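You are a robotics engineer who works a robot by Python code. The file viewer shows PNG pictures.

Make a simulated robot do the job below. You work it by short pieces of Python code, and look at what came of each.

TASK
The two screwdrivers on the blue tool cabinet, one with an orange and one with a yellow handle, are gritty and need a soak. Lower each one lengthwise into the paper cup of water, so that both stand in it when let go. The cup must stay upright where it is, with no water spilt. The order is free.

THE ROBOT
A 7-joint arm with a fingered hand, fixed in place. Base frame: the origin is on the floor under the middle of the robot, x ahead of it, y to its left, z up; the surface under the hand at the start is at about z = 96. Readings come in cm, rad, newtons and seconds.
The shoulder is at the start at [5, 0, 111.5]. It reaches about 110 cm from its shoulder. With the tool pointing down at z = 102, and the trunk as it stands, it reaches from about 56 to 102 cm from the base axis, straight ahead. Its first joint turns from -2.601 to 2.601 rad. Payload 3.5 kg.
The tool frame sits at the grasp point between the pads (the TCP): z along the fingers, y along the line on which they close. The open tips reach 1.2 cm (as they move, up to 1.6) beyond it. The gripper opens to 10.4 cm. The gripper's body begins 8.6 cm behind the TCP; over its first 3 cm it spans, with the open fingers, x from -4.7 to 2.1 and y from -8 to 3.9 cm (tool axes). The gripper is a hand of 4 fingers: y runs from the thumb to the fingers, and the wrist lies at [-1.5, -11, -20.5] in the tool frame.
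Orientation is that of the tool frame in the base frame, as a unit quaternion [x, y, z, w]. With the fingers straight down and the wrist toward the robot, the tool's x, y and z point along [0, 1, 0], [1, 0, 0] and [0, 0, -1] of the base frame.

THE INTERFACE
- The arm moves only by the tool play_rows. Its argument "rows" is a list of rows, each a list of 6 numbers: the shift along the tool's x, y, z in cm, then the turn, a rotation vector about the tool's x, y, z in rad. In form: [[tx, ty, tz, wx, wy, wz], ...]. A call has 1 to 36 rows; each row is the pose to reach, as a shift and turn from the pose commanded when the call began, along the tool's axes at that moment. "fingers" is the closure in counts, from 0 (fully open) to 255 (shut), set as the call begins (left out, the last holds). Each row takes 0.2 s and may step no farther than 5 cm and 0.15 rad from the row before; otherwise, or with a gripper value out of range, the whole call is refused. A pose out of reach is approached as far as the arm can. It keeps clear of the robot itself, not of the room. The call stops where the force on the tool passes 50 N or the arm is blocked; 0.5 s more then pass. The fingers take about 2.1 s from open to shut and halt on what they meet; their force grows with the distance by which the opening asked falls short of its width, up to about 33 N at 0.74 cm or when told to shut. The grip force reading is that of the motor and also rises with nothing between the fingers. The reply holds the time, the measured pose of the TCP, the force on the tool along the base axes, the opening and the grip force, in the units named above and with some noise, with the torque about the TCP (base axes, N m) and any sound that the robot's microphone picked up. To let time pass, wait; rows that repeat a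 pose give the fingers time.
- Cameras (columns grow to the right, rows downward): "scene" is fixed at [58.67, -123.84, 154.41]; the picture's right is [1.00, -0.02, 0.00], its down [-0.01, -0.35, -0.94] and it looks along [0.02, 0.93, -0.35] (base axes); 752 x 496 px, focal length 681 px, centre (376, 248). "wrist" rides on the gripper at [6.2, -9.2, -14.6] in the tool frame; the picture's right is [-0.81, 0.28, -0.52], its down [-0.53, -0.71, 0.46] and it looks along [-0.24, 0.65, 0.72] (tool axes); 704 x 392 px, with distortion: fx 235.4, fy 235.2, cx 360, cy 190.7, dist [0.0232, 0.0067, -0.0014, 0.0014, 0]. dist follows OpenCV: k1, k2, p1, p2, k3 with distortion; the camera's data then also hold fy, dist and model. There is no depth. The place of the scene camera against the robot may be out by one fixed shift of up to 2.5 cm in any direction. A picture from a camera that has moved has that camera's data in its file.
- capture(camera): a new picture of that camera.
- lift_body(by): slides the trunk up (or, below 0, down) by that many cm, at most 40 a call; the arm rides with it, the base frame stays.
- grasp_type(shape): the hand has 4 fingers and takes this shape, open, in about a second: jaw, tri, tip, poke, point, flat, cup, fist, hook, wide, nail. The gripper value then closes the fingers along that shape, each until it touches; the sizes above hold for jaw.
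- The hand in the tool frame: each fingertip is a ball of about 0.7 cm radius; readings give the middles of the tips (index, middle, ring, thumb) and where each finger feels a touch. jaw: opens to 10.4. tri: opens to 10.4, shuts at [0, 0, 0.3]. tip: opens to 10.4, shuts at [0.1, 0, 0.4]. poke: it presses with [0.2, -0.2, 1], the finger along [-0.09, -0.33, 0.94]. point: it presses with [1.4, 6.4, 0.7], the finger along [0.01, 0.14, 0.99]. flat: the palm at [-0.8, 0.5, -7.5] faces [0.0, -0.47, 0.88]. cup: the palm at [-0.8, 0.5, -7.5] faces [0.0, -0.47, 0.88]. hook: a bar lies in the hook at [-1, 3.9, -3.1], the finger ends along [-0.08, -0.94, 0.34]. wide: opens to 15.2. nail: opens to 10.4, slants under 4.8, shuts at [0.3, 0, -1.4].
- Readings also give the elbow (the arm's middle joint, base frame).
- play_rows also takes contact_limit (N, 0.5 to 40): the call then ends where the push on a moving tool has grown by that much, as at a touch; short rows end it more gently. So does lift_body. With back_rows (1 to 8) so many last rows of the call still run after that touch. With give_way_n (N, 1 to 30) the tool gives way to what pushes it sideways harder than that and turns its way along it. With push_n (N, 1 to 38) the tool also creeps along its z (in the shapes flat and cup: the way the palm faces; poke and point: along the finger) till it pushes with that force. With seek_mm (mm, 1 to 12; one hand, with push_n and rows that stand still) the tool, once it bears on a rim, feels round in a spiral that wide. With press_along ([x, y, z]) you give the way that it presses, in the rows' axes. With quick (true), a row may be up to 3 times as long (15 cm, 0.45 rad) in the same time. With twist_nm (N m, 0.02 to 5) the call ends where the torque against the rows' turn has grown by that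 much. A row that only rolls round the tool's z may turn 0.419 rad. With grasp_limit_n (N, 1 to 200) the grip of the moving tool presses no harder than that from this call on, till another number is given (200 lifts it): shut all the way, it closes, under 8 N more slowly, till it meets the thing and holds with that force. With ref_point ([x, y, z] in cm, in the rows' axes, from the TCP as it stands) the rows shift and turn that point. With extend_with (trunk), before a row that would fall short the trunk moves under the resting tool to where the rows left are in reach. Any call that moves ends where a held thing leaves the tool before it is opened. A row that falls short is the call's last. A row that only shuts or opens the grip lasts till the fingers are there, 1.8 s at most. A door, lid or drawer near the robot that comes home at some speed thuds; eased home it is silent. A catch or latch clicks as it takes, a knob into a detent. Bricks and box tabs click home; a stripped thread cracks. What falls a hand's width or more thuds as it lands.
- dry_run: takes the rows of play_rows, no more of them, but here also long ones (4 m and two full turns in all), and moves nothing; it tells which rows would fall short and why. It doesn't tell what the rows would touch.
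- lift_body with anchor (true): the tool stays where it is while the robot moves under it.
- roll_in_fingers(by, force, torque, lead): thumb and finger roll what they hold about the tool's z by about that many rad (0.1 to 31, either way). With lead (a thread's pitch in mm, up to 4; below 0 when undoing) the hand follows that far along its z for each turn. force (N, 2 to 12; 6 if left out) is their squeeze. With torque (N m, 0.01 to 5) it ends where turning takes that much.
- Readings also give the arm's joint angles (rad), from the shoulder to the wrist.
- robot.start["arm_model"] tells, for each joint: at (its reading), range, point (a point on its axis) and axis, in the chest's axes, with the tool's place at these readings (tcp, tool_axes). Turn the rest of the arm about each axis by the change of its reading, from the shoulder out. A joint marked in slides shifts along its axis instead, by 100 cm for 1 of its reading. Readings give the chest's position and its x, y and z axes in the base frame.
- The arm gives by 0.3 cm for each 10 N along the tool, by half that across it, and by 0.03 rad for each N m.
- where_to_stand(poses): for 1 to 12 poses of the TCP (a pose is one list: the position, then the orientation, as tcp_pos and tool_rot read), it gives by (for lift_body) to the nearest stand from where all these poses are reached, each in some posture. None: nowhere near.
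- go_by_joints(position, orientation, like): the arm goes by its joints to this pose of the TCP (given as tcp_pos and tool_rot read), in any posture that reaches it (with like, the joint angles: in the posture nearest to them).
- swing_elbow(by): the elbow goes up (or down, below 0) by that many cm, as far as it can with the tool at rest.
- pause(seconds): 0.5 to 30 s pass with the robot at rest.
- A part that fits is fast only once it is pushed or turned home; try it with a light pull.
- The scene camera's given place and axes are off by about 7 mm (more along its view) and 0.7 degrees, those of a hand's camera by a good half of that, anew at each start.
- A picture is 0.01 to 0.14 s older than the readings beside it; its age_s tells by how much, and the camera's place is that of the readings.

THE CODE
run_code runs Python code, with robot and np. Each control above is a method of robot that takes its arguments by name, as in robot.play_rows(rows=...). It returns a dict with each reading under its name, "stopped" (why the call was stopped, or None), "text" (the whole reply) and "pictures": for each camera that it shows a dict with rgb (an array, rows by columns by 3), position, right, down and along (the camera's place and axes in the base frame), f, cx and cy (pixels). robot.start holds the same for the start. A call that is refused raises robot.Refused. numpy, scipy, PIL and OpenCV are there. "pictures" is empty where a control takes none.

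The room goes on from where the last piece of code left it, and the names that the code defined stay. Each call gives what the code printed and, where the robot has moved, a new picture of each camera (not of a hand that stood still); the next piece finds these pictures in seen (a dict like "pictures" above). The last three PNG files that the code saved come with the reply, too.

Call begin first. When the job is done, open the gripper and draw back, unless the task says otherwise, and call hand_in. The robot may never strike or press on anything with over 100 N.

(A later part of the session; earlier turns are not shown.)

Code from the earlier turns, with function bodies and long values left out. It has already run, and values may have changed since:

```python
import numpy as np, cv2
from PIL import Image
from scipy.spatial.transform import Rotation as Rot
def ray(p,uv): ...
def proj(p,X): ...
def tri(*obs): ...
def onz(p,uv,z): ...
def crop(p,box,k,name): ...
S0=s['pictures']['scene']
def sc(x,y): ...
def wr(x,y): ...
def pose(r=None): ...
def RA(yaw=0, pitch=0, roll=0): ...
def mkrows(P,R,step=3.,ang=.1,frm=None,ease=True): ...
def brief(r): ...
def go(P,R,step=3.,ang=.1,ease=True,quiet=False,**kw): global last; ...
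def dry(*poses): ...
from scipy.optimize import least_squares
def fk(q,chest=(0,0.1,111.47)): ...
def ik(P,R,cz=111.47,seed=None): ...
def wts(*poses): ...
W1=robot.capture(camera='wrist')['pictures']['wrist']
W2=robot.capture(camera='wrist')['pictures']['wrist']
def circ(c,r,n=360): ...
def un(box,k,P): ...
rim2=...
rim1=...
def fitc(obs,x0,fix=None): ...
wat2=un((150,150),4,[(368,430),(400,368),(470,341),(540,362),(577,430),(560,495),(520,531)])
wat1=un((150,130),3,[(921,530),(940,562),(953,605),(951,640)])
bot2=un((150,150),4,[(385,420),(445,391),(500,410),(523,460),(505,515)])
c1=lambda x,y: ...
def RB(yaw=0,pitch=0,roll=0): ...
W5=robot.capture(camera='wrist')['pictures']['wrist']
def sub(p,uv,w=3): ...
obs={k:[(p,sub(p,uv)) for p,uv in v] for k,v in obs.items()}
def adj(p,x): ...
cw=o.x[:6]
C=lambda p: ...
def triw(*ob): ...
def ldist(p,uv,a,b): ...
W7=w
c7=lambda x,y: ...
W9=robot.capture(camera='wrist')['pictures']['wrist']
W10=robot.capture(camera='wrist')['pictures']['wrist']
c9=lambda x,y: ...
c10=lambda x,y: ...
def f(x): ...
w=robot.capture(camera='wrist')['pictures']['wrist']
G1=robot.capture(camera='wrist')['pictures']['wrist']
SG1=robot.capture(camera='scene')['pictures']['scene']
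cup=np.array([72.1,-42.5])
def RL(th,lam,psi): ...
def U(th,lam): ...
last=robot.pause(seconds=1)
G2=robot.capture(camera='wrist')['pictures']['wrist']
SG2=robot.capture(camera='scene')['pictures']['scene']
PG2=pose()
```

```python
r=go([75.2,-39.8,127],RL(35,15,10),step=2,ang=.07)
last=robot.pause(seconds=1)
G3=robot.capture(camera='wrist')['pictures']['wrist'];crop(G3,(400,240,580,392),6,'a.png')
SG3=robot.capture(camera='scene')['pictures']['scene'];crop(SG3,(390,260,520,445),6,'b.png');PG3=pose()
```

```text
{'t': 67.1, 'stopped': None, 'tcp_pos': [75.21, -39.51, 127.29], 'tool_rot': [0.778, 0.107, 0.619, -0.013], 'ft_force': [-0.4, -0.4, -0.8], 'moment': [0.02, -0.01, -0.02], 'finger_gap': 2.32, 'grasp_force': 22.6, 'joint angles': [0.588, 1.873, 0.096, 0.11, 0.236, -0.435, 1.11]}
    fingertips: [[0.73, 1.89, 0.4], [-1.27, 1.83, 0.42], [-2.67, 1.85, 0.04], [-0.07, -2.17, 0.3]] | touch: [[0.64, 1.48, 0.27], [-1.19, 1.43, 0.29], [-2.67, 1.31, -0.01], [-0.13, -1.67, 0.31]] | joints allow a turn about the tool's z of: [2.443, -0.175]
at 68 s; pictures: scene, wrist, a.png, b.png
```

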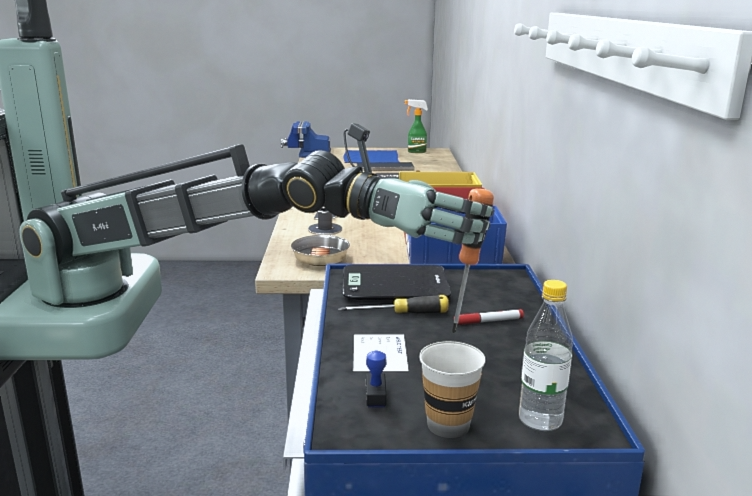

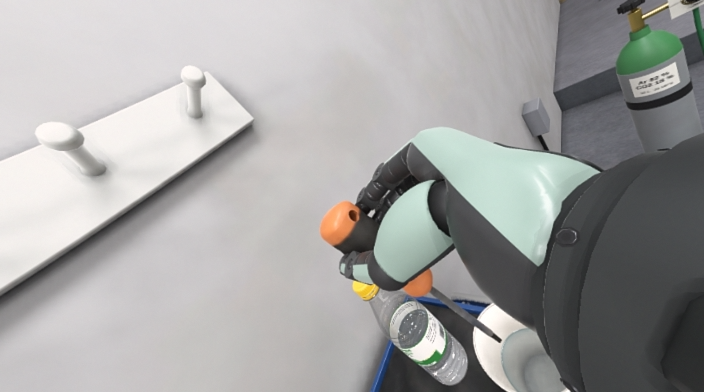

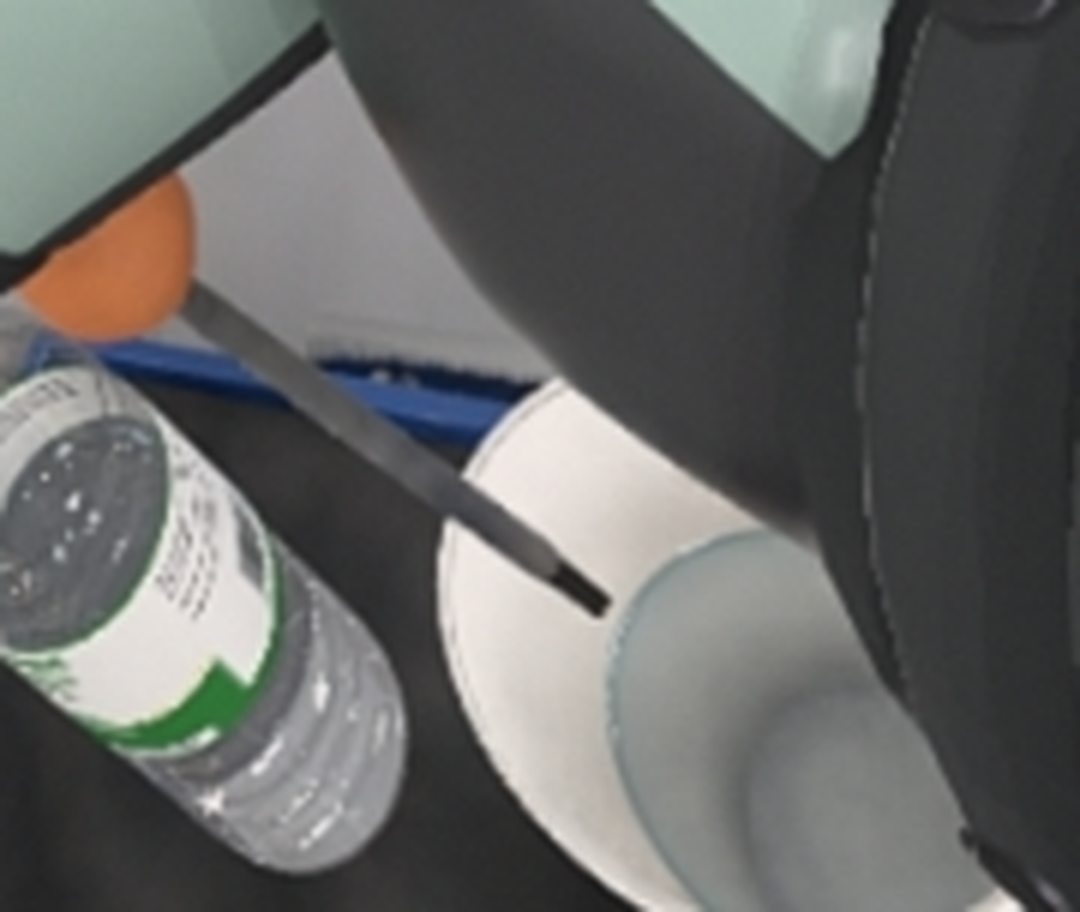

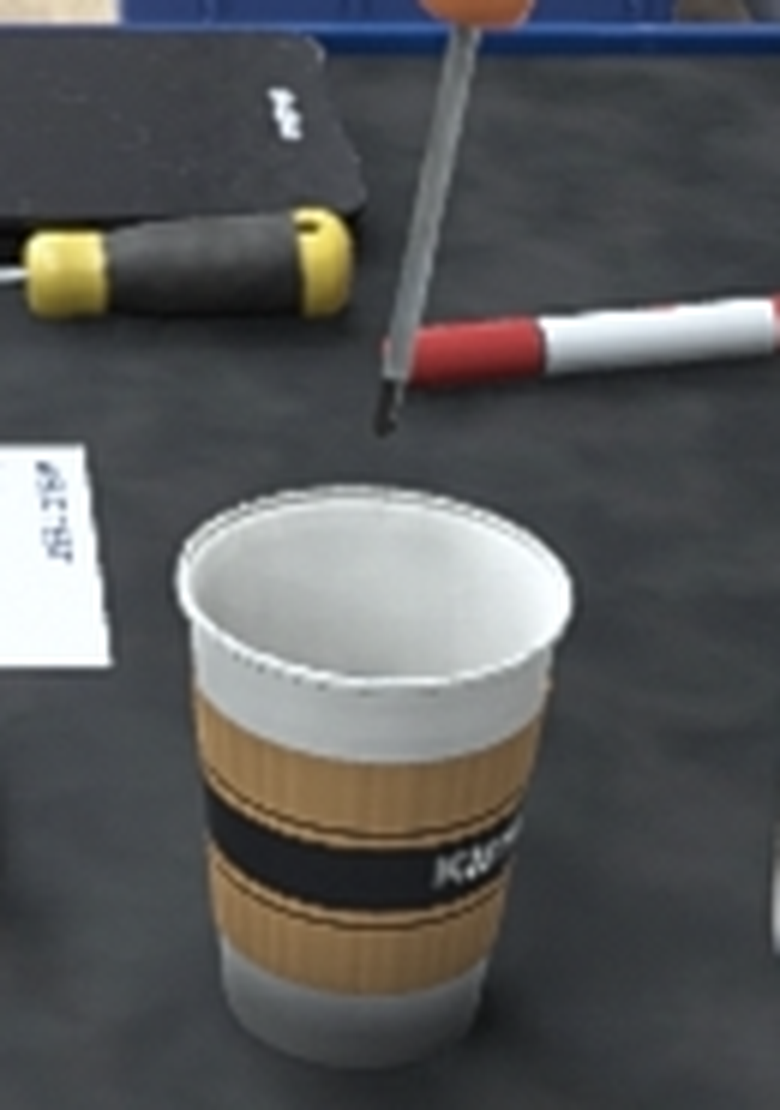

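```python
def uc(box,k,x,y): return (box[0]+x/k-.5,box[1]+y/k-.5)
st={k:list(obs[k]) for k in ['A','B','C','D','fr','nr','yhole']}
st['C']+=[(W7,sub(W7,c7(884,535))),(W9,sub(W9,c9(1066,754))),(W10,sub(W10,c10(854,509)))]
st['A']+=[(W9,sub(W9,c9(812,470)))]
st['yhole']+=[(W7,c7(105,610)),(W9,c9(58,545)),(W10,c10(198,642))]
for k,uv in dict(A=(457,378),B=(474,523),C=(255,378),D=(251,525)).items(): st[k].append((S0,sub(S0,sc(*uv),2)))
st['yhole'].append((S0,uc((310,200),6,790,586)))
st['fr'].append((S0,sc(950,98)))
rims=[(W1,rim1),(W2,rim2),(W5,un((0,0),2,[(680,126),(720,140),(755,175),(767,205),(755,226),(720,226),(680,198),(655,160),(659,133)])),
 (G3,un((400,240),6,[(555,380),(490,435),(442,530),(438,600),(465,700),(520,795),(580,865),(630,905)])),
 (SG3,un((390,260),6,[(176,580),(205,528),(270,496),(360,484),(460,497),(540,538),(573,597),(540,655),(470,683),(390,692),(290,675),(210,635)]))]
isw=lambda p:'fy' in p
hand_tip=[(G3,PG3,uc((400,240),6,604,610)),(SG3,PG3,uc((390,260),6,383,436)),(SG2,PG2,uc((350,130),6,477,981))]
hand_line=[(G3,PG3,uc((400,240),6,195,300)),(G3,PG3,uc((400,240),6,400,455)),(SG3,PG3,uc((390,260),6,466,32)),(SG3,PG3,uc((390,260),6,400,350)),(SG2,PG2,uc((350,130),6,543,622)),(SG2,PG2,uc((350,130),6,490,910))]
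keys=list(st);X0=np.concatenate([tri(*st[k])[0] for k in keys]);n=len(X0)
def linepx(p,uv,a,b):
    o,v=ray(p,uv);d=b-a;nn=np.cross(v,d);nn/=np.linalg.norm(nn)
    return (o-a)@nn/np.linalg.norm((a+b)/2-o)*p['f']
def rimpx(p,P,c,r):
    t=np.linspace(0,2*np.pi,241);Q=proj(p,np.c_[c[0]+r*np.cos(t),c[1]+r*np.sin(t),np.full(241,c[2])]);out=[]
    for uv in P:
        i=np.argmin(np.linalg.norm((Q[1:]+Q[:-1])/2-uv,axis=1));e=Q[i+1]-Q[i];e/=np.linalg.norm(e);w=uv-Q[i]
        out.append(e[0]*w[1]-e[1]*w[0])
    return out
def f(x,show=False):
    A=lambda p: adj(p,x[:6] if isw(p) else x[6:12]);out=[]
    for i,k in enumerate(keys):
        X=x[21+3*i:24+3*i]
        for p,uv in st[k]: out+=list((proj(A(p),X)[0]-uv)/(1.5 if k in('fr','nr','yhole') else .7))
        if k in 'ABCD': out.append((X[2]-96.12)/.1)
    for p,P in rims:
        e=rimpx(A(p),np.array(P),x[12:15],x[15]);out+=list(np.array(e)/1.2)
        if show: print('rim',np.round(e,1))
    for p,(P,R),uv in hand_tip:
        e=proj(A(p),P+R.apply(x[16:19]))[0]-uv;out+=list(e/.7)
        if show: print('tip',e.round(1))
    for p,(P,R),uv in hand_line:
        e=linepx(A(p),uv,P+R.apply(x[16:19]),P+R.apply([0,x[19],x[20]]));out.append(e/.7)
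        if show: print('line',round(e,1))
    out+=list(x[:3]/.3)+list(x[3:6]/.005)+list(x[6:9]/1.5)+list(x[9:12]/.012)+[(x[19]+.15)/.15,(x[20]-0)/.3]
    return out
o=least_squares(f,np.r_[cw,np.zeros(6),72,-42.5,107.2,4.55,-17,-.5,.6,0,0,X0],loss='soft_l1')
x=o.x;f(x,True);sd=np.sqrt(np.diag(np.linalg.inv(o.jac.T@o.jac)))
print('cw',x[:6].round(4),'cs',x[6:12].round(4));print('cup',x[12:16].round(2),sd[12:16].round(2));print('tip',x[16:21].round(2),sd[16:21].round(2))
for i,k in enumerate(keys): print(k,x[21+3*i:24+3*i].round(2))
cw=x[:6].copy();cs=x[6:12].copy();C=lambda p: adj(p,cw if isw(p) else cs)
cupc=x[12:15].copy();cupr=x[15];tipT=x[16:19].copy();axT=np.array([0,x[19],x[20]])
print('tip now',PG3[0]+PG3[1].apply(tipT))
```

```text
rim [-0.5  0.5  0.3  1.6  1.2  0.1  0.2 -0.6 -0.6 -0.5]
rim [-0.4 -0.2  0.4  0.2  0.6 -0.1 -0.4 -0.2 -0.3 -0.4  0.7 -0. ]
rim [-0.4 -0.1 -0.9 -1.2 -0.3  2.1  1.7  1.5  0.1]
rim [-0.  -0.1  0.3  0.1 -0.6 -0.8 -0.2  0.1]
rim [-0.2 -0.2  0.3  0.8  1.   0.3 -0.8 -0.2  0.1  0.5  0.2 -0. ]
tip [ 0.  -0.2]
tip [ 0.2 -0.3]
tip [-0.5  0.6]
line 0.5
line 0.2
line 0.1
line -0.2
line 0.1
line 0.3
cw [ 0.124  -0.1262  0.0236  0.0039 -0.0026  0.0064] cs [ 0.8487  0.877  -0.2337  0.0053  0.0017 -0.0085]
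cup [ 72.25 -42.41 107.14   4.57] [0.06 0.06 0.09 0.03]
tip [-1.731e+01 -1.070e+00  1.190e+00  1.000e-02 -1.400e-01] [0.11 0.09 0.1  0.17 0.18]
A [ 67.52 -14.62  96.06]
B [ 67.5  -27.26  96.06]
C [ 58.49 -14.56  96.1 ]
D [ 58.51 -27.26  96.12]
fr [97.51 17.33 96.96]
nr [ 97.34 -49.59  97.04]
yhole [75.27 -5.29 99.28]
tip now [ 72.51178863 -40.88954006 110.1784443 ]
at 68 s; pictures: none, as the robot has not moved
```

```python
def fitzr(ob,z0,r0):
    o=least_squares(lambda x: sum([rimpx(C(p),np.array(P),[cupc[0],cupc[1],x[0]],x[1]) for p,P in ob],[]),[z0,r0]);return o.x.round(2),np.round(o.fun,1)
print('water',fitzr([(W2,wat2),(W1,wat1),(G3,un((400,240),6,[(765,530),(690,552),(630,605),(608,690),(620,780),(660,865),(700,908)]))],102.8,3.5))
print('bottom',fitzr([(W2,bot2),(G3,un((400,240),6,[(860,688),(800,700),(755,745),(745,810),(770,880)]))],97,2.9))
print('base',fitzr([(SG3,un((390,260),6,[(235,1015),(280,1052),(355,1067),(430,1052),(470,1020)]))],96.2,3))
im=cv2.resize(SG3['rgb'][320:445,400:500],None,fx=8,fy=8,interpolation=cv2.INTER_CUBIC)
for z,r_ in ((cupc[2],cupr),(cupc[2],4.2),(96.1,3.0),(102.8,3.7)):
    Q=(proj(C(SG3),circ([cupc[0],cupc[1],z],r_,90))+.5-[400,320])*8
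    for q in Q: cv2.circle(im,(int(q[0]),int(q[1])),1,(255,0,0),-1)
Image.fromarray(im).save('a.png')
```

```text
water (array([102.58,   3.6 ]), array([-1. ,  0.1, -0.3, -0.3, -0.2, -0.1, -0.3, -0.4, -0.4,  0.4,  0.9,
       -0.3, -0.5,  0. , -0.1,  0.5,  1.1,  0.5]))
bottom (array([98.25,  2.88]), array([ 0.9,  0.5, -0.4, -0.9, -0.4, -1. ,  0.1,  0.9,  0.7, -0.7]))
base (array([96.09,  2.9 ]), array([ 0.7,  0.6, -0.1, -0.7, -0.4]))
at 68 s; pictures: a.png
```

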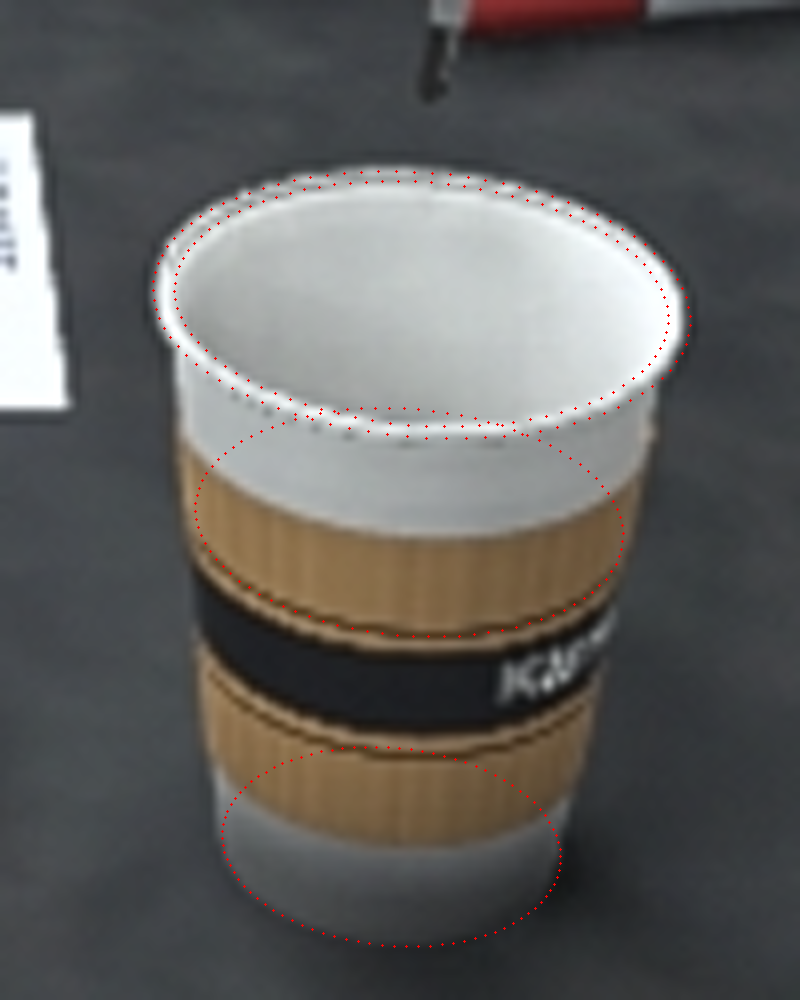

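```python
def align(a,b):
    a=a/np.linalg.norm(a);b=b/np.linalg.norm(b);c=np.cross(a,b);s_=np.linalg.norm(c)
    return Rot.from_rotvec(c/s_*np.arctan2(s_,a@b))
def toolpose(tip,th,lam,psi):
    R=RL(th,lam,psi)*align(axT-tipT,np.array([1.,0,0]));return np.array(tip)-R.apply(tipT),R
def sdstate(PR=None):
    P,R=PR or pose();t=P+R.apply(tipT);u=R.apply(axT-tipT);u/=np.linalg.norm(u);return t,u
def walld(X):
    X=np.atleast_2d(X);r_=np.hypot(X[:,0]-cupc[0],X[:,1]-cupc[1]);a=np.array([2.8,96.5]);b=np.array([4.2,107.25]);Q=np.c_[r_,X[:,2]]
    def seg(a,b):
        t=np.clip((Q-a)@(b-a)/((b-a)@(b-a)),0,1);return np.linalg.norm(Q-a-t[:,None]*(b-a),axis=1)
    return np.minimum(seg(a,b),seg(b,np.array([4.57,107.25])))
SH=10.0
def prof(L=20.3):
    ss=np.arange(0,L-1,.1);return ss,np.interp(ss,[0,SH,SH+.6,SH+2.5,SH+5,L],[.3,.3,1.42,1.33,1.65,1.65])
handpts=np.array([[-2.75,1.85,0,.8],[-2.75,3.1,0,.8],[-2.9,3.6,-2.5,.9],[-3.2,3.4,-5,.95],[-3.6,2.5,-8,1.1],[-3.2,0,-9,1.5],[-3.2,-3,-11,1.5],[0,-2.2,.3,.8],[0,-3.2,.3,.8],[0,-4.2,-3,1.1],[0,-4.5,-7,2.],[.6,3.1,.4,.8],[.9,3.6,-3,.9]])
def clear(PR=None):
    P,R=PR or pose();t,u=sdstate((P,R));ss,rr=prof();d=walld(t+ss[:,None]*u)-rr
    h=walld(P+R.apply(handpts[:,:3]))-handpts[:,3]
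    return dict(tip=(t-[cupc[0],cupc[1],0]).round(2).tolist(),lean=round(float(np.degrees(np.arccos(u[2]))),1),head=round(float(np.degrees(np.arctan2(u[1],u[0]))),0),tipgap=round(float(d[:30].min()),2),gap=round(float(d[30:].min()),2),hand=round(float(h.min()),2))
def tippos(r_,z,th,off=0):
    e=U(th,90);return np.array([cupc[0],cupc[1],z])+r_*e+off*np.array([-e[1],e[0],0])
plan=[(0.3,109,15),(-.8,105,16),(-1.5,101.5,18),(-2.0,98.8,20),(-2.05,96.7,21),(-2.05,96.7,23)]
for r_,z,lam in plan: print(clear(toolpose(tippos(r_,z,35),35,lam,10)))
dry(*[toolpose(tippos(r_,z,35),35,lam,10) for r_,z,lam in plan])
for r_,z,lam in plan[:3]:
    r=go(*toolpose(tippos(r_,z,35),35,lam,10),step=.6,ang=.03,quiet=True,contact_limit=3);print(r['stopped'],clear())
    if r['stopped']: break
last=robot.pause(seconds=.8);brief(last)
def look(wb=(400,220,580,392),sb=(390,240,540,445),extra=None):
    global Wn,Sn,Pn
    Wn=robot.capture(camera='wrist')['pictures']['wrist'];Sn=robot.capture(camera='scene')['pictures']['scene'];Pn=pose()
    t,u=sdstate()
    for p,b,k,nm in ((Wn,wb,6,'a.png'),(Sn,sb,6,'b.png')):
        im=np.array(Image.fromarray(p['rgb']).crop(b).resize(((b[2]-b[0])*k,(b[3]-b[1])*k),Image.LANCZOS))
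        L=[(circ(cupc,cupr,60),(255,0,0)),(t+np.arange(0,11,1.)[:,None]*u,(0,255,0))]+(extra or [])
        for X,col in L:
            for q in (proj(C(p),X)+.5-b[:2])*k: cv2.circle(im,(int(q[0]),int(q[1])),2,col,-1)
        Image.fromarray(im).save(nm)
look()
```

```text
{'tip': [0.25, 0.17, 109.0], 'lean': 15.0, 'head': 35.0, 'tipgap': 3.97, 'gap': 5.3, 'hand': 15.45}
{'tip': [-0.66, -0.46, 105.0], 'lean': 16.0, 'head': 35.0, 'tipgap': 2.78, 'gap': 3.89, 'hand': 11.45}
{'tip': [-1.23, -0.86, 101.5], 'lean': 18.0, 'head': 35.0, 'tipgap': 1.63, 'gap': 2.92, 'hand': 7.88}
{'tip': [-1.64, -1.15, 98.8], 'lean': 20.0, 'head': 35.0, 'tipgap': 0.79, 'gap': 1.57, 'hand': 5.09}
{'tip': [-1.68, -1.18, 96.7], 'lean': 21.0, 'head': 35.0, 'tipgap': 0.47, 'gap': 0.7, 'hand': 2.96}
{'tip': [-1.68, -1.18, 96.7], 'lean': 23.0, 'head': 35.0, 'tipgap': 0.47, 'gap': 0.28, 'hand': 2.69}
every row is in reach
fingertips at the last pose, as now bent (base frame): [[77.2, -41.4, 113.3], [76.5, -41.9, 111.6], [75.6, -42.3, 110.5], [75.9, -37.7, 111.7]]
None {'tip': [-0.01, 0.0, 108.97], 'lean': 15.2, 'head': 35.0, 'tipgap': 4.23, 'gap': 5.45, 'hand': 15.42}
None {'tip': [-0.53, -0.32, 104.8], 'lean': 15.7, 'head': 35.0, 'tipgap': 2.94, 'gap': 3.67, 'hand': 11.27}
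None {'tip': [-1.27, -0.99, 101.55], 'lean': 18.2, 'head': 35.0, 'tipgap': 1.53, 'gap': 2.82, 'hand': 7.92}
{'t': 75.2, 'stopped': None, 'tcp_pos': [75.54, -40.24, 118.03], 'tool_rot': [0.811, 0.142, 0.568, 0.019], 'ft_force': [-0.6, -1.5, -1.1], 'moment': [-0.02, 0.02, 0.01], 'finger_gap': 2.34, 'grasp_force': 22.1, 'joint angles': [0.59, 1.745, 0.093, 0.106, 0.26, -0.354, 0.93]}
    mean force: [-0.08, 0.1, -1.19] | fingertips: [[0.73, 1.89, 0.4], [-1.04, 2.03, 0.25], [-2.67, 1.85, 0.04], [0.03, -2.15, 0.3]] | touch: [[0.57, 1.43, 0.32], [-1.03, 1.41, 0.34], [-2.64, 1.32, 0.02], [-0.01, -1.68, 0.34]]
at 75 s; pictures: scene, wrist, a.png, b.png
```

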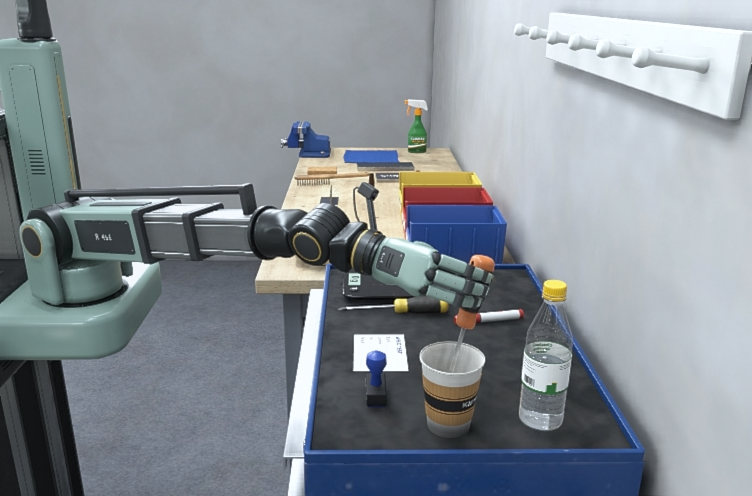

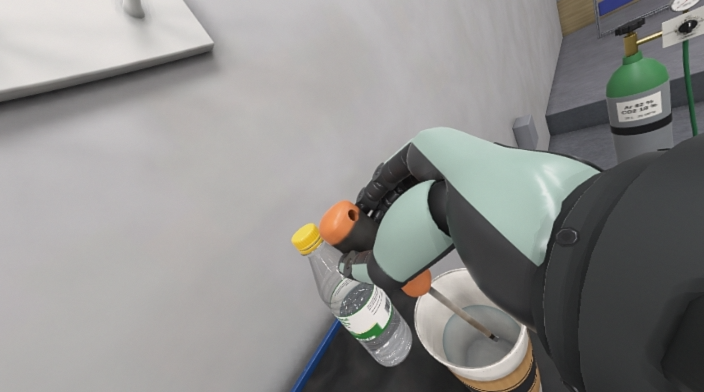

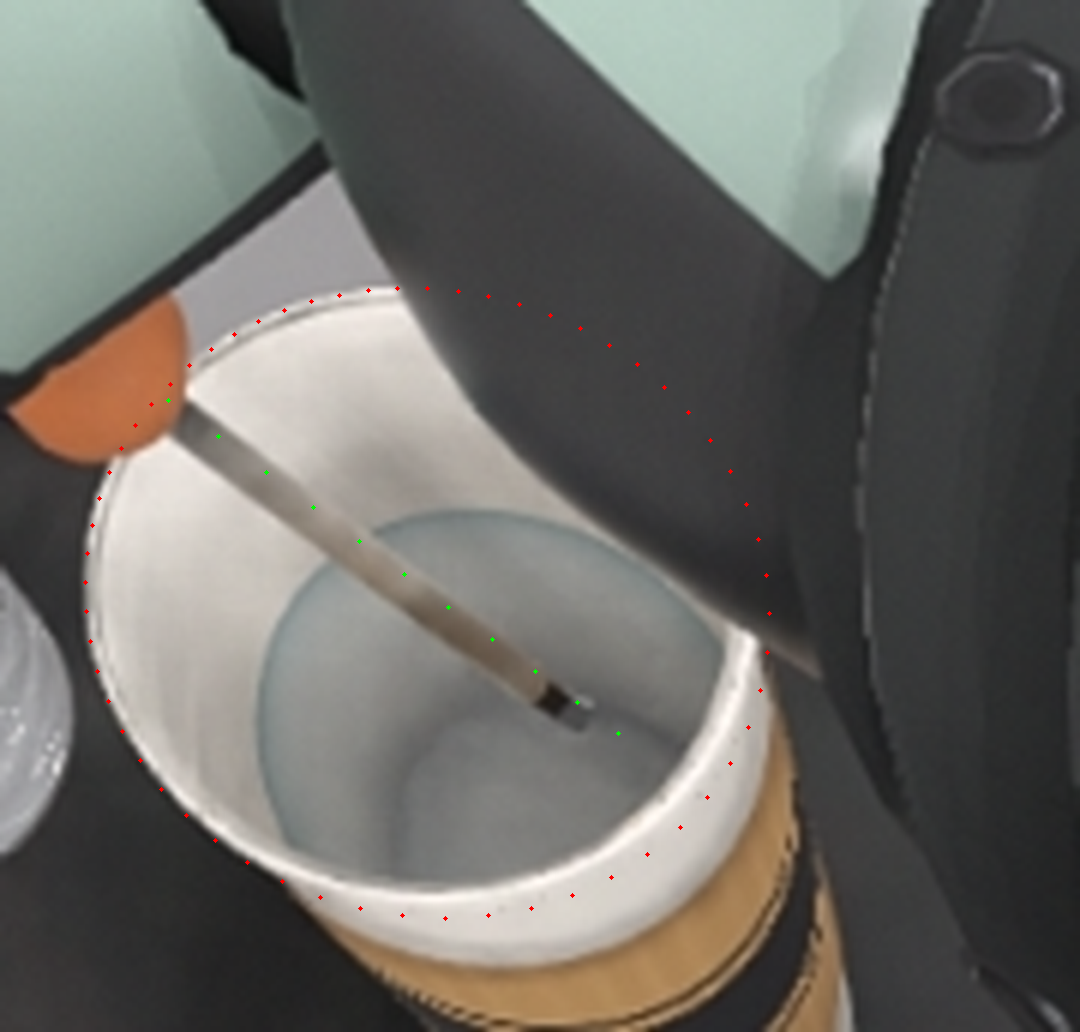

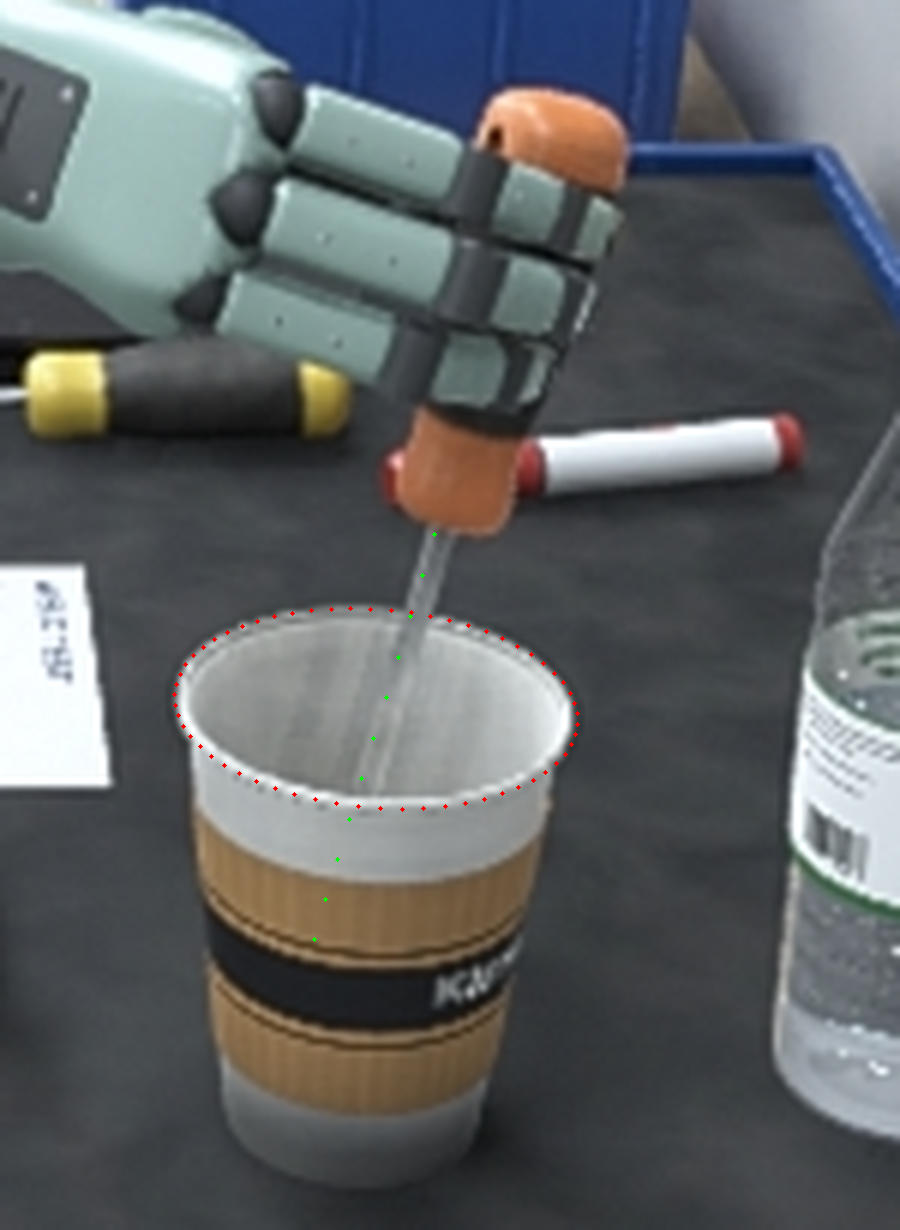

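```python
def refit(wl,sl,wtip=None,wb=(400,220),sb=(390,240),apply=True,stip=None):
    global tipT,axT
    P,R=Pn;t0=tipT.copy();a0=axT.copy()
    def f(x):
        a=P+R.apply(x[:3]);b=P+R.apply([0,x[3],x[4]]);out=[]
        for uv in wl: out.append(linepx(C(Wn),uc(wb,6,*uv),a,b)/.5)
        for uv in sl: out.append(linepx(C(Sn),uc(sb,6,*uv),a,b)/.5)
        if wtip: out+=list((proj(C(Wn),a)[0]-uc(wb,6,*wtip))/.7)
        if stip: out+=list((proj(C(Sn),a)[0]-uc(sb,6,*stip))/.7)
        return out+[(x[0]-t0[0])/.15,(x[1]-t0[1])/1,(x[2]-t0[2])/1,(x[3]-a0[1])/.15,(x[4]-a0[2])/.15]
    o=least_squares(f,np.r_[t0,a0[1:]]);print('refit',o.x.round(2),o.fun.round(1))
    if apply: tipT=o.x[:3].copy();axT=np.array([0,o.x[3],o.x[4]])
refit([(182,416),(350,548),(530,685)],[(440,535),(405,660),(368,790)],(582,720))
print(clear())
r=go(*toolpose(tippos(-1.8,98.8,35),35,20,10),step=.5,ang=.03,quiet=True,contact_limit=2.5);print(r['stopped'],clear())
last=robot.pause(seconds=.8);brief(last);look()
```

```text
refit [-17.08  -1.03   1.58  -0.03  -0.23] [ 0.4 -0.6 -0.5  0.1 -0.4 -1.1  0.4  0.9  1.6  0.   0.4 -0.3 -0.6]
{'tip': [-0.84, -0.93, 101.65], 'lean': 16.9, 'head': 38.0, 'tipgap': 1.89, 'gap': 3.09, 'hand': 7.93}
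None {'tip': [-1.38, -1.07, 98.81], 'lean': 19.7, 'head': 36.0, 'tipgap': 1.04, 'gap': 1.4, 'hand': 4.91}
{'t': 78.2, 'stopped': None, 'tcp_pos': [75.81, -40.11, 114.94], 'tool_rot': [0.824, 0.147, 0.546, 0.022], 'ft_force': [0.7, 0.0, -0.2], 'moment': [0.02, -0.01, 0.0], 'finger_gap': 2.37, 'grasp_force': 22.0, 'joint angles': [0.583, 1.71, 0.091, 0.105, 0.215, -0.353, 0.934]}
    mean force: [0.36, -0.06, -0.66] | fingertips: [[0.52, 1.99, 0.36], [-1.04, 2.03, 0.25], [-2.67, 1.85, 0.04], [0.03, -2.15, 0.3]] | touch: [[0.46, 1.53, 0.37], [-1.0, 1.37, 0.22], [-2.7, 1.38, -0.12], [0.01, -1.66, 0.33]]
at 78 s; pictures: scene, wrist, a.png, b.png
```

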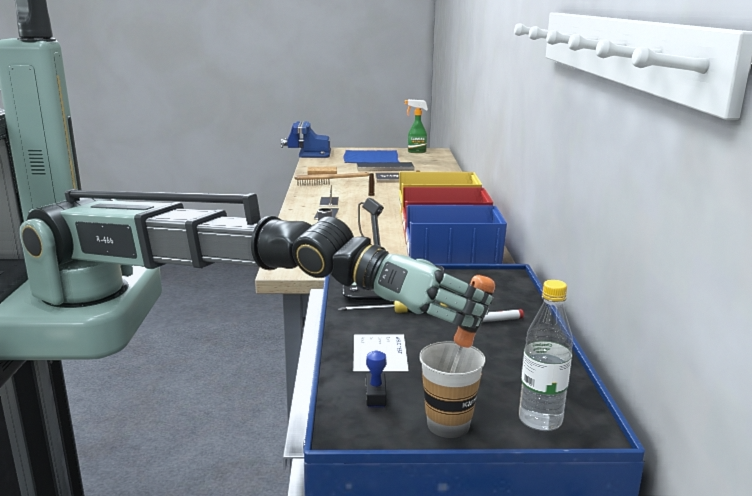

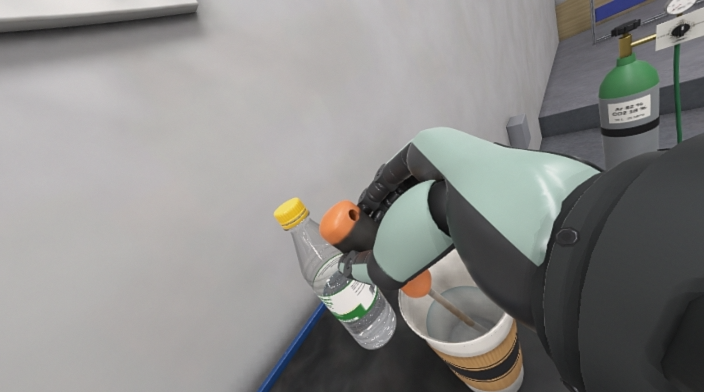

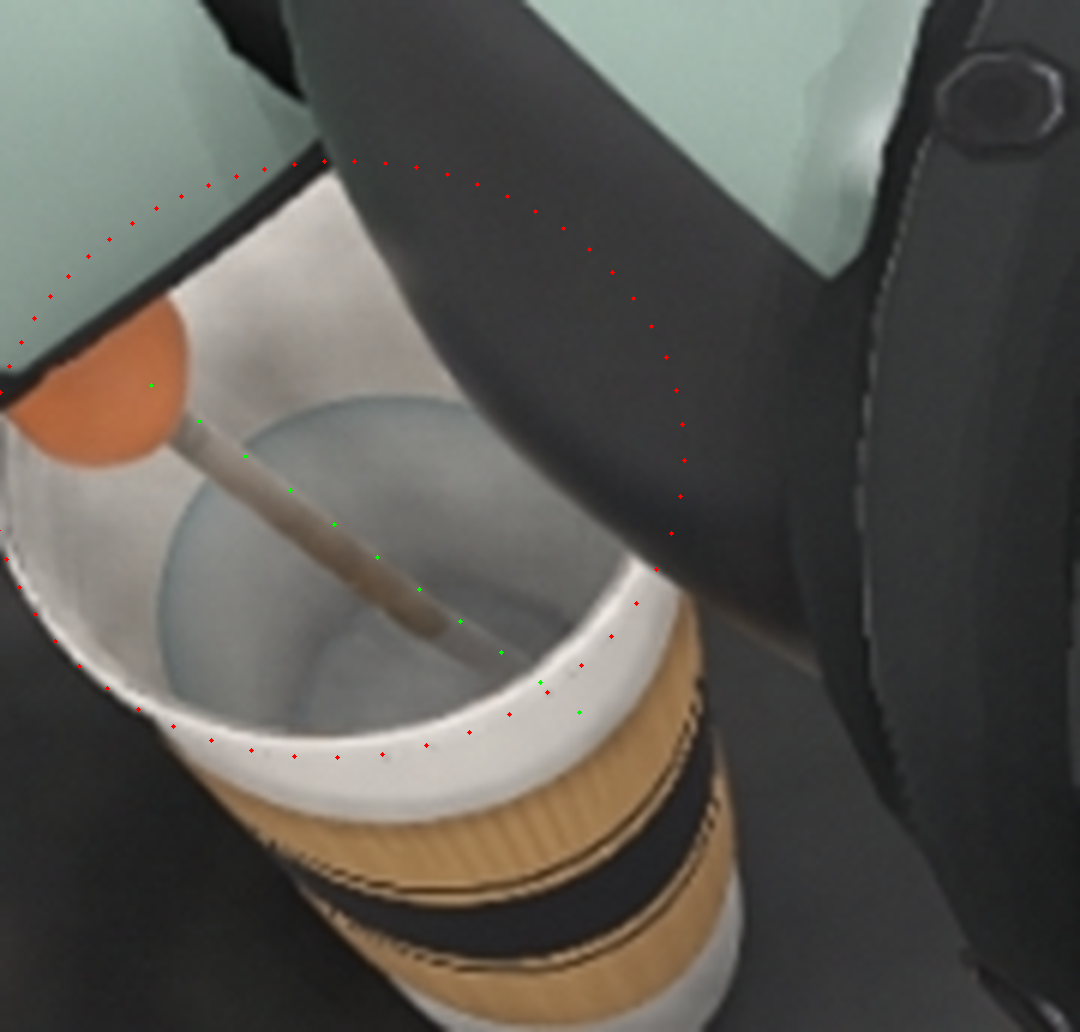

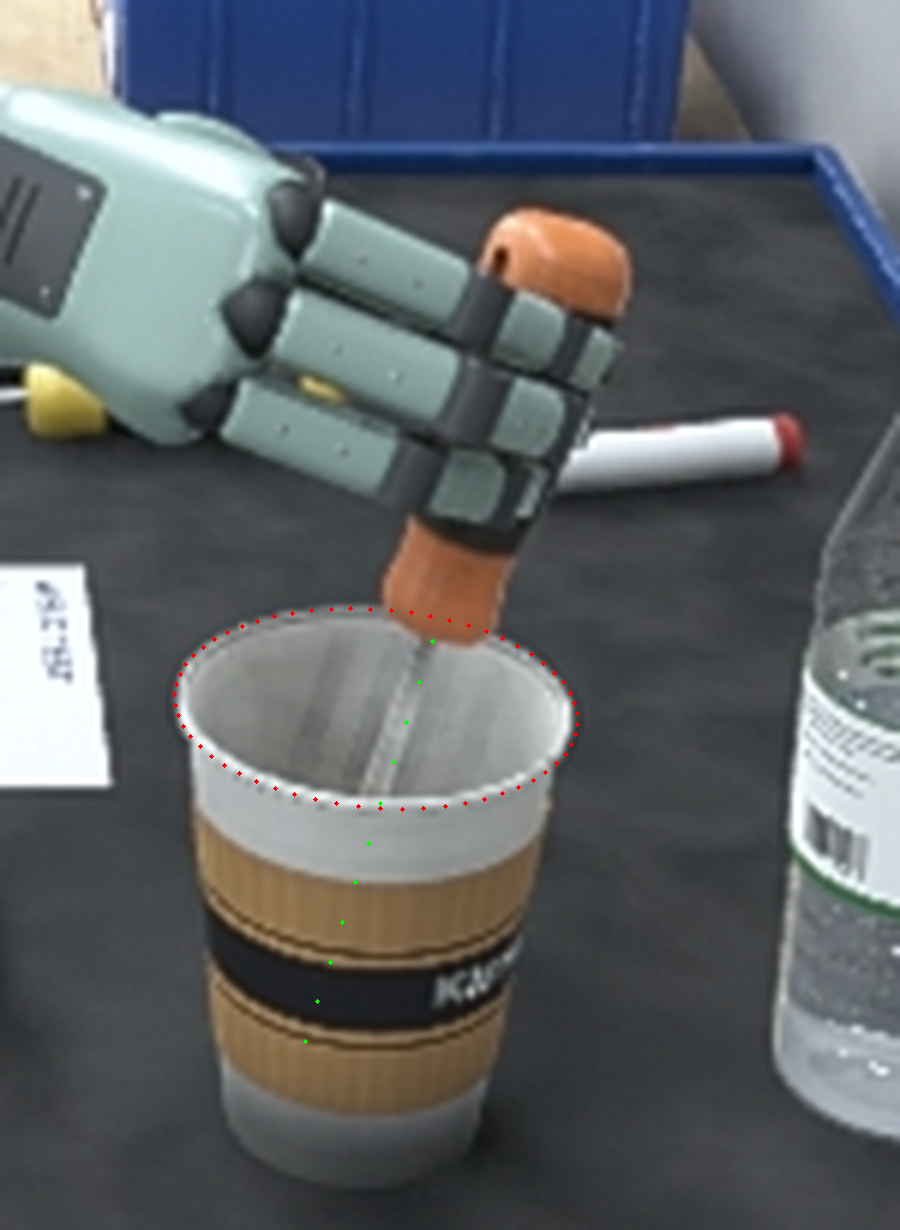

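```python
refit([(182,428),(330,545),(500,672)],[(428,645),(402,720),(376,790)])
print(clear())
r=go(*toolpose(tippos(-1.95,97.9,35),35,21,10),step=.25,ang=.02,quiet=True,ease=False,contact_limit=2);print(r['stopped'],clear())
if not r['stopped']:
    r=go(*toolpose(tippos(-1.95,96.1,35),35,21,10),step=.08,ang=.02,ease=False,contact_limit=1.5);print(clear())
last=robot.pause(seconds=1.5);brief(last);print(clear());look(wb=(380,220,560,392))
```

```text
refit [-17.08  -1.47   1.46  -0.12  -0.12] [-0.2 -0.7  0.6  0.3  0.2 -0.4  0.  -0.4 -0.1 -0.6  0.7]
{'tip': [-1.58, -0.66, 98.79], 'lean': 19.9, 'head': 31.0, 'tipgap': 1.07, 'gap': 1.3, 'hand': 4.93}
None {'tip': [-1.5, -0.85, 97.8], 'lean': 20.9, 'head': 34.0, 'tipgap': 0.93, 'gap': 0.76, 'hand': 3.9}
{'t': 84.4, 'stopped': "stopped in row 21: the force on the tool changed by as much as was asked; the commanded pose now lies on the row's line, as far along as the tool got", 'tcp_pos': [75.9, -40.31, 112.5], 'tool_rot': [0.825, 0.156, 0.542, 0.036], 'ft_force': [-0.6, 0.6, -0.5], 'moment': [-0.02, 0.04, -0.04], 'finger_gap': 2.31, 'grasp_force': 22.3, 'joint angles': [0.581, 1.667, 0.091, 0.103, 0.227, -0.295, 0.887]}
    fingertips: [[0.52, 1.99, 0.36], [-1.16, 1.91, 0.37], [-2.67, 1.85, 0.04], [0.03, -2.15, 0.3]] | touch: [[0.46, 1.5, 0.29], [-1.07, 1.43, 0.3], [-2.54, 1.33, -0.02], [-0.08, -1.64, 0.5]] | joints allow a turn about the tool's z of: [2.618, 0.0] | stopped in row 21: the force on the tool changed by as much as was asked; the commanded pose now lies on the row's line, as far along as the tool got
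{'tip': [-1.56, -1.41, 96.48], 'lean': 21.2, 'head': 35.0, 'tipgap': 0.4, 'gap': 0.61, 'hand': 2.63}
{'t': 85.9, 'stopped': None, 'tcp_pos': [75.91, -40.3, 112.51], 'tool_rot': [0.825, 0.156, 0.543, 0.035], 'ft_force': [0.5, 0.2, -0.3], 'moment': [0.01, 0.04, -0.03], 'finger_gap': 2.31, 'grasp_force': 21.7, 'joint angles': [0.581, 1.667, 0.091, 0.103, 0.229, -0.295, 0.887]}
    mean force: [-0.02, -0.11, -0.29] | fingertips: [[0.52, 1.99, 0.36], [-1.16, 1.91, 0.37], [-2.67, 1.85, 0.04], [0.03, -2.15, 0.3]] | touch: [[0.5, 1.48, 0.26], [-1.08, 1.34, 0.28], [-2.58, 1.31, 0.02], [-0.13, -1.7, 0.39]]
{'tip': [-1.52, -1.37, 96.48], 'lean': 21.1, 'head': 35.0, 'tipgap': 0.45, 'gap': 0.59, 'hand': 2.63}
at 86 s; pictures: scene, wrist, a.png, b.png
```

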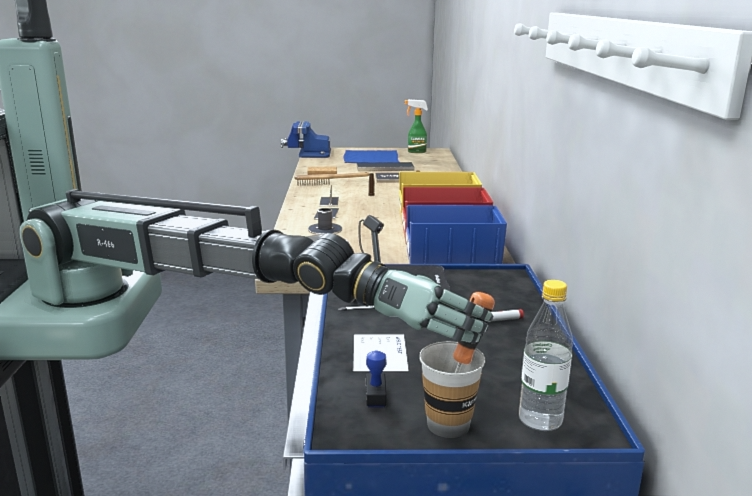

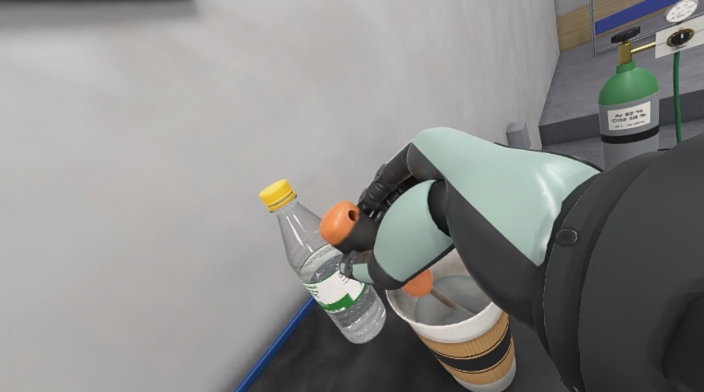

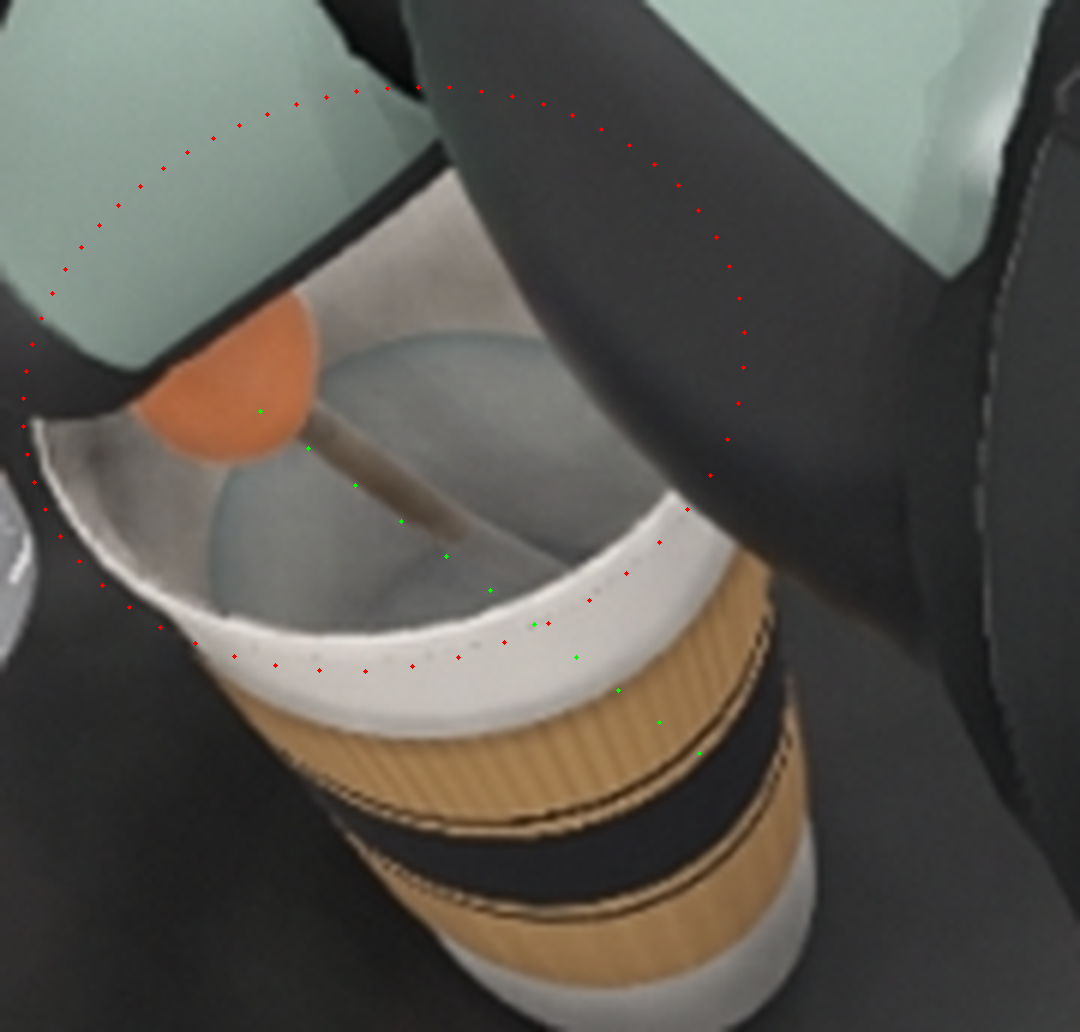

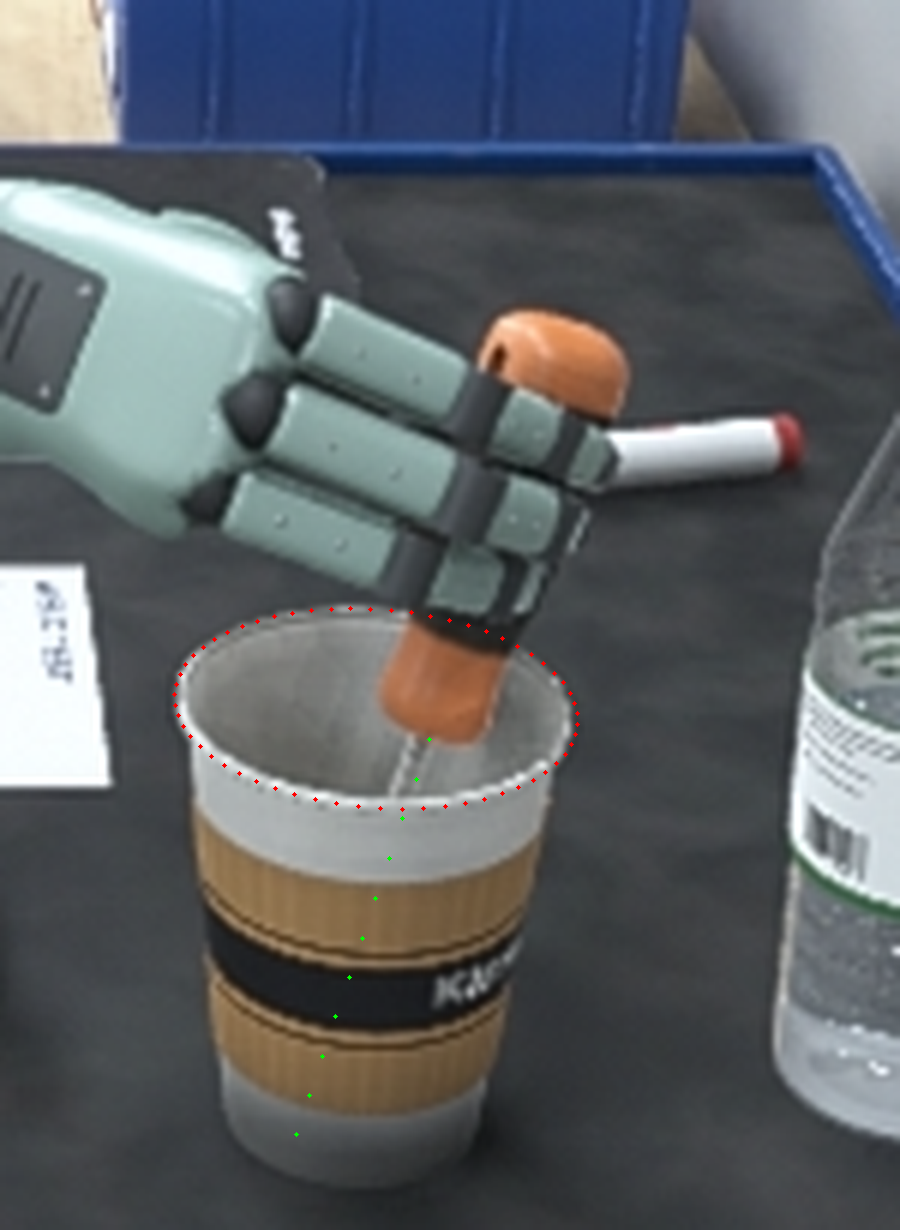

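```python
refit([(308,420),(450,522),(545,580)],[(420,742),(398,790)],wb=(380,220))
print(clear())
t,u=sdstate()
for lam in (22,23,24,25): print(lam,clear(toolpose(t,35,lam,10)))
```

```text
refit [-17.08  -1.06   0.64  -0.17  -0.06] [-0.1 -1.   0.9  0.6 -0.6 -0.   0.4 -0.8 -0.4  0.4]
{'tip': [-2.18, -1.85, 96.91], 'lean': 24.4, 'head': 36.0, 'tipgap': -0.3, 'gap': 0.8, 'hand': 2.63}
22 {'tip': [-2.18, -1.85, 96.91], 'lean': 22.0, 'head': 35.0, 'tipgap': -0.3, 'gap': 1.16, 'hand': 2.92}
23 {'tip': [-2.18, -1.85, 96.91], 'lean': 23.0, 'head': 35.0, 'tipgap': -0.3, 'gap': 1.08, 'hand': 2.79}
24 {'tip': [-2.18, -1.85, 96.91], 'lean': 24.0, 'head': 35.0, 'tipgap': -0.3, 'gap': 0.87, 'hand': 2.66}
25 {'tip': [-2.18, -1.85, 96.91], 'lean': 25.0, 'head': 35.0, 'tipgap': -0.3, 'gap': 0.66, 'hand': 2.52}
at 86 s; pictures: none, as the robot has not moved
```

```python
P,R=pose();t,u=sdstate()
ax=np.array([-np.sin(np.radians(36)),np.cos(np.radians(36)),0]);dR=Rot.from_rotvec(ax*np.radians(2.3))
P2=t+dR.apply(P-t)+0.1*U(36,90);R2=dR*R
print(clear((P2,R2)))
r=go(P2,R2,step=.12,ang=.01,ease=False,contact_limit=3);print(clear())
last=robot.pause(seconds=1.5);brief(last);print(clear());look(wb=(380,220,560,392))
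```

```text
{'tip': [-2.1, -1.79, 96.91], 'lean': 26.7, 'head': 36.0, 'tipgap': -0.21, 'gap': 0.21, 'hand': 2.3}
{'t': 87.7, 'stopped': None, 'tcp_pos': [76.54, -39.74, 112.21], 'tool_rot': [0.834, 0.161, 0.526, 0.04], 'ft_force': [0.1, 0.0, -0.7], 'moment': [0.0, 0.0, -0.02], 'finger_gap': 2.17, 'grasp_force': 22.4, 'joint angles': [0.565, 1.67, 0.093, 0.105, 0.143, -0.314, 0.941]}
    fingertips: [[0.67, 1.88, 0.43], [-1.16, 1.91, 0.37], [-2.78, 1.7, -0.02], [-0.1, -2.16, 0.3]] | touch: [[0.64, 1.5, 0.44], [-1.03, 1.44, 0.29], [-2.79, 1.42, -0.02], [-0.09, -1.74, 0.34]] | joints allow a turn about the tool's z of: [2.618, 0.0]
{'tip': [-2.12, -1.56, 96.91], 'lean': 26.7, 'head': 35.0, 'tipgap': -0.08, 'gap': 0.11, 'hand': 2.27}
{'t': 89.2, 'stopped': None, 'tcp_pos': [76.54, -39.74, 112.23], 'tool_rot': [0.834, 0.162, 0.526, 0.04], 'ft_force': [0.2, -0.2, 0.0], 'moment': [-0.03, 0.03, -0.01], 'finger_gap': 2.15, 'grasp_force': 21.9, 'joint angles': [0.565, 1.67, 0.093, 0.105, 0.143, -0.314, 0.939]}
    mean force: [0.08, -0.14, -0.42] | fingertips: [[0.61, 1.88, 0.34], [-1.16, 1.91, 0.37], [-2.78, 1.7, -0.02], [-0.1, -2.16, 0.3]] | touch: [[0.59, 1.44, 0.33], [-1.09, 1.36, 0.29], [-2.74, 1.3, 0.03], [-0.06, -1.68, 0.47]]
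{'tip': [-2.12, -1.59, 96.93], 'lean': 26.8, 'head': 35.0, 'tipgap': -0.09, 'gap': 0.12, 'hand': 2.3}
at 89 s; pictures: scene, wrist, a.png, b.png
```

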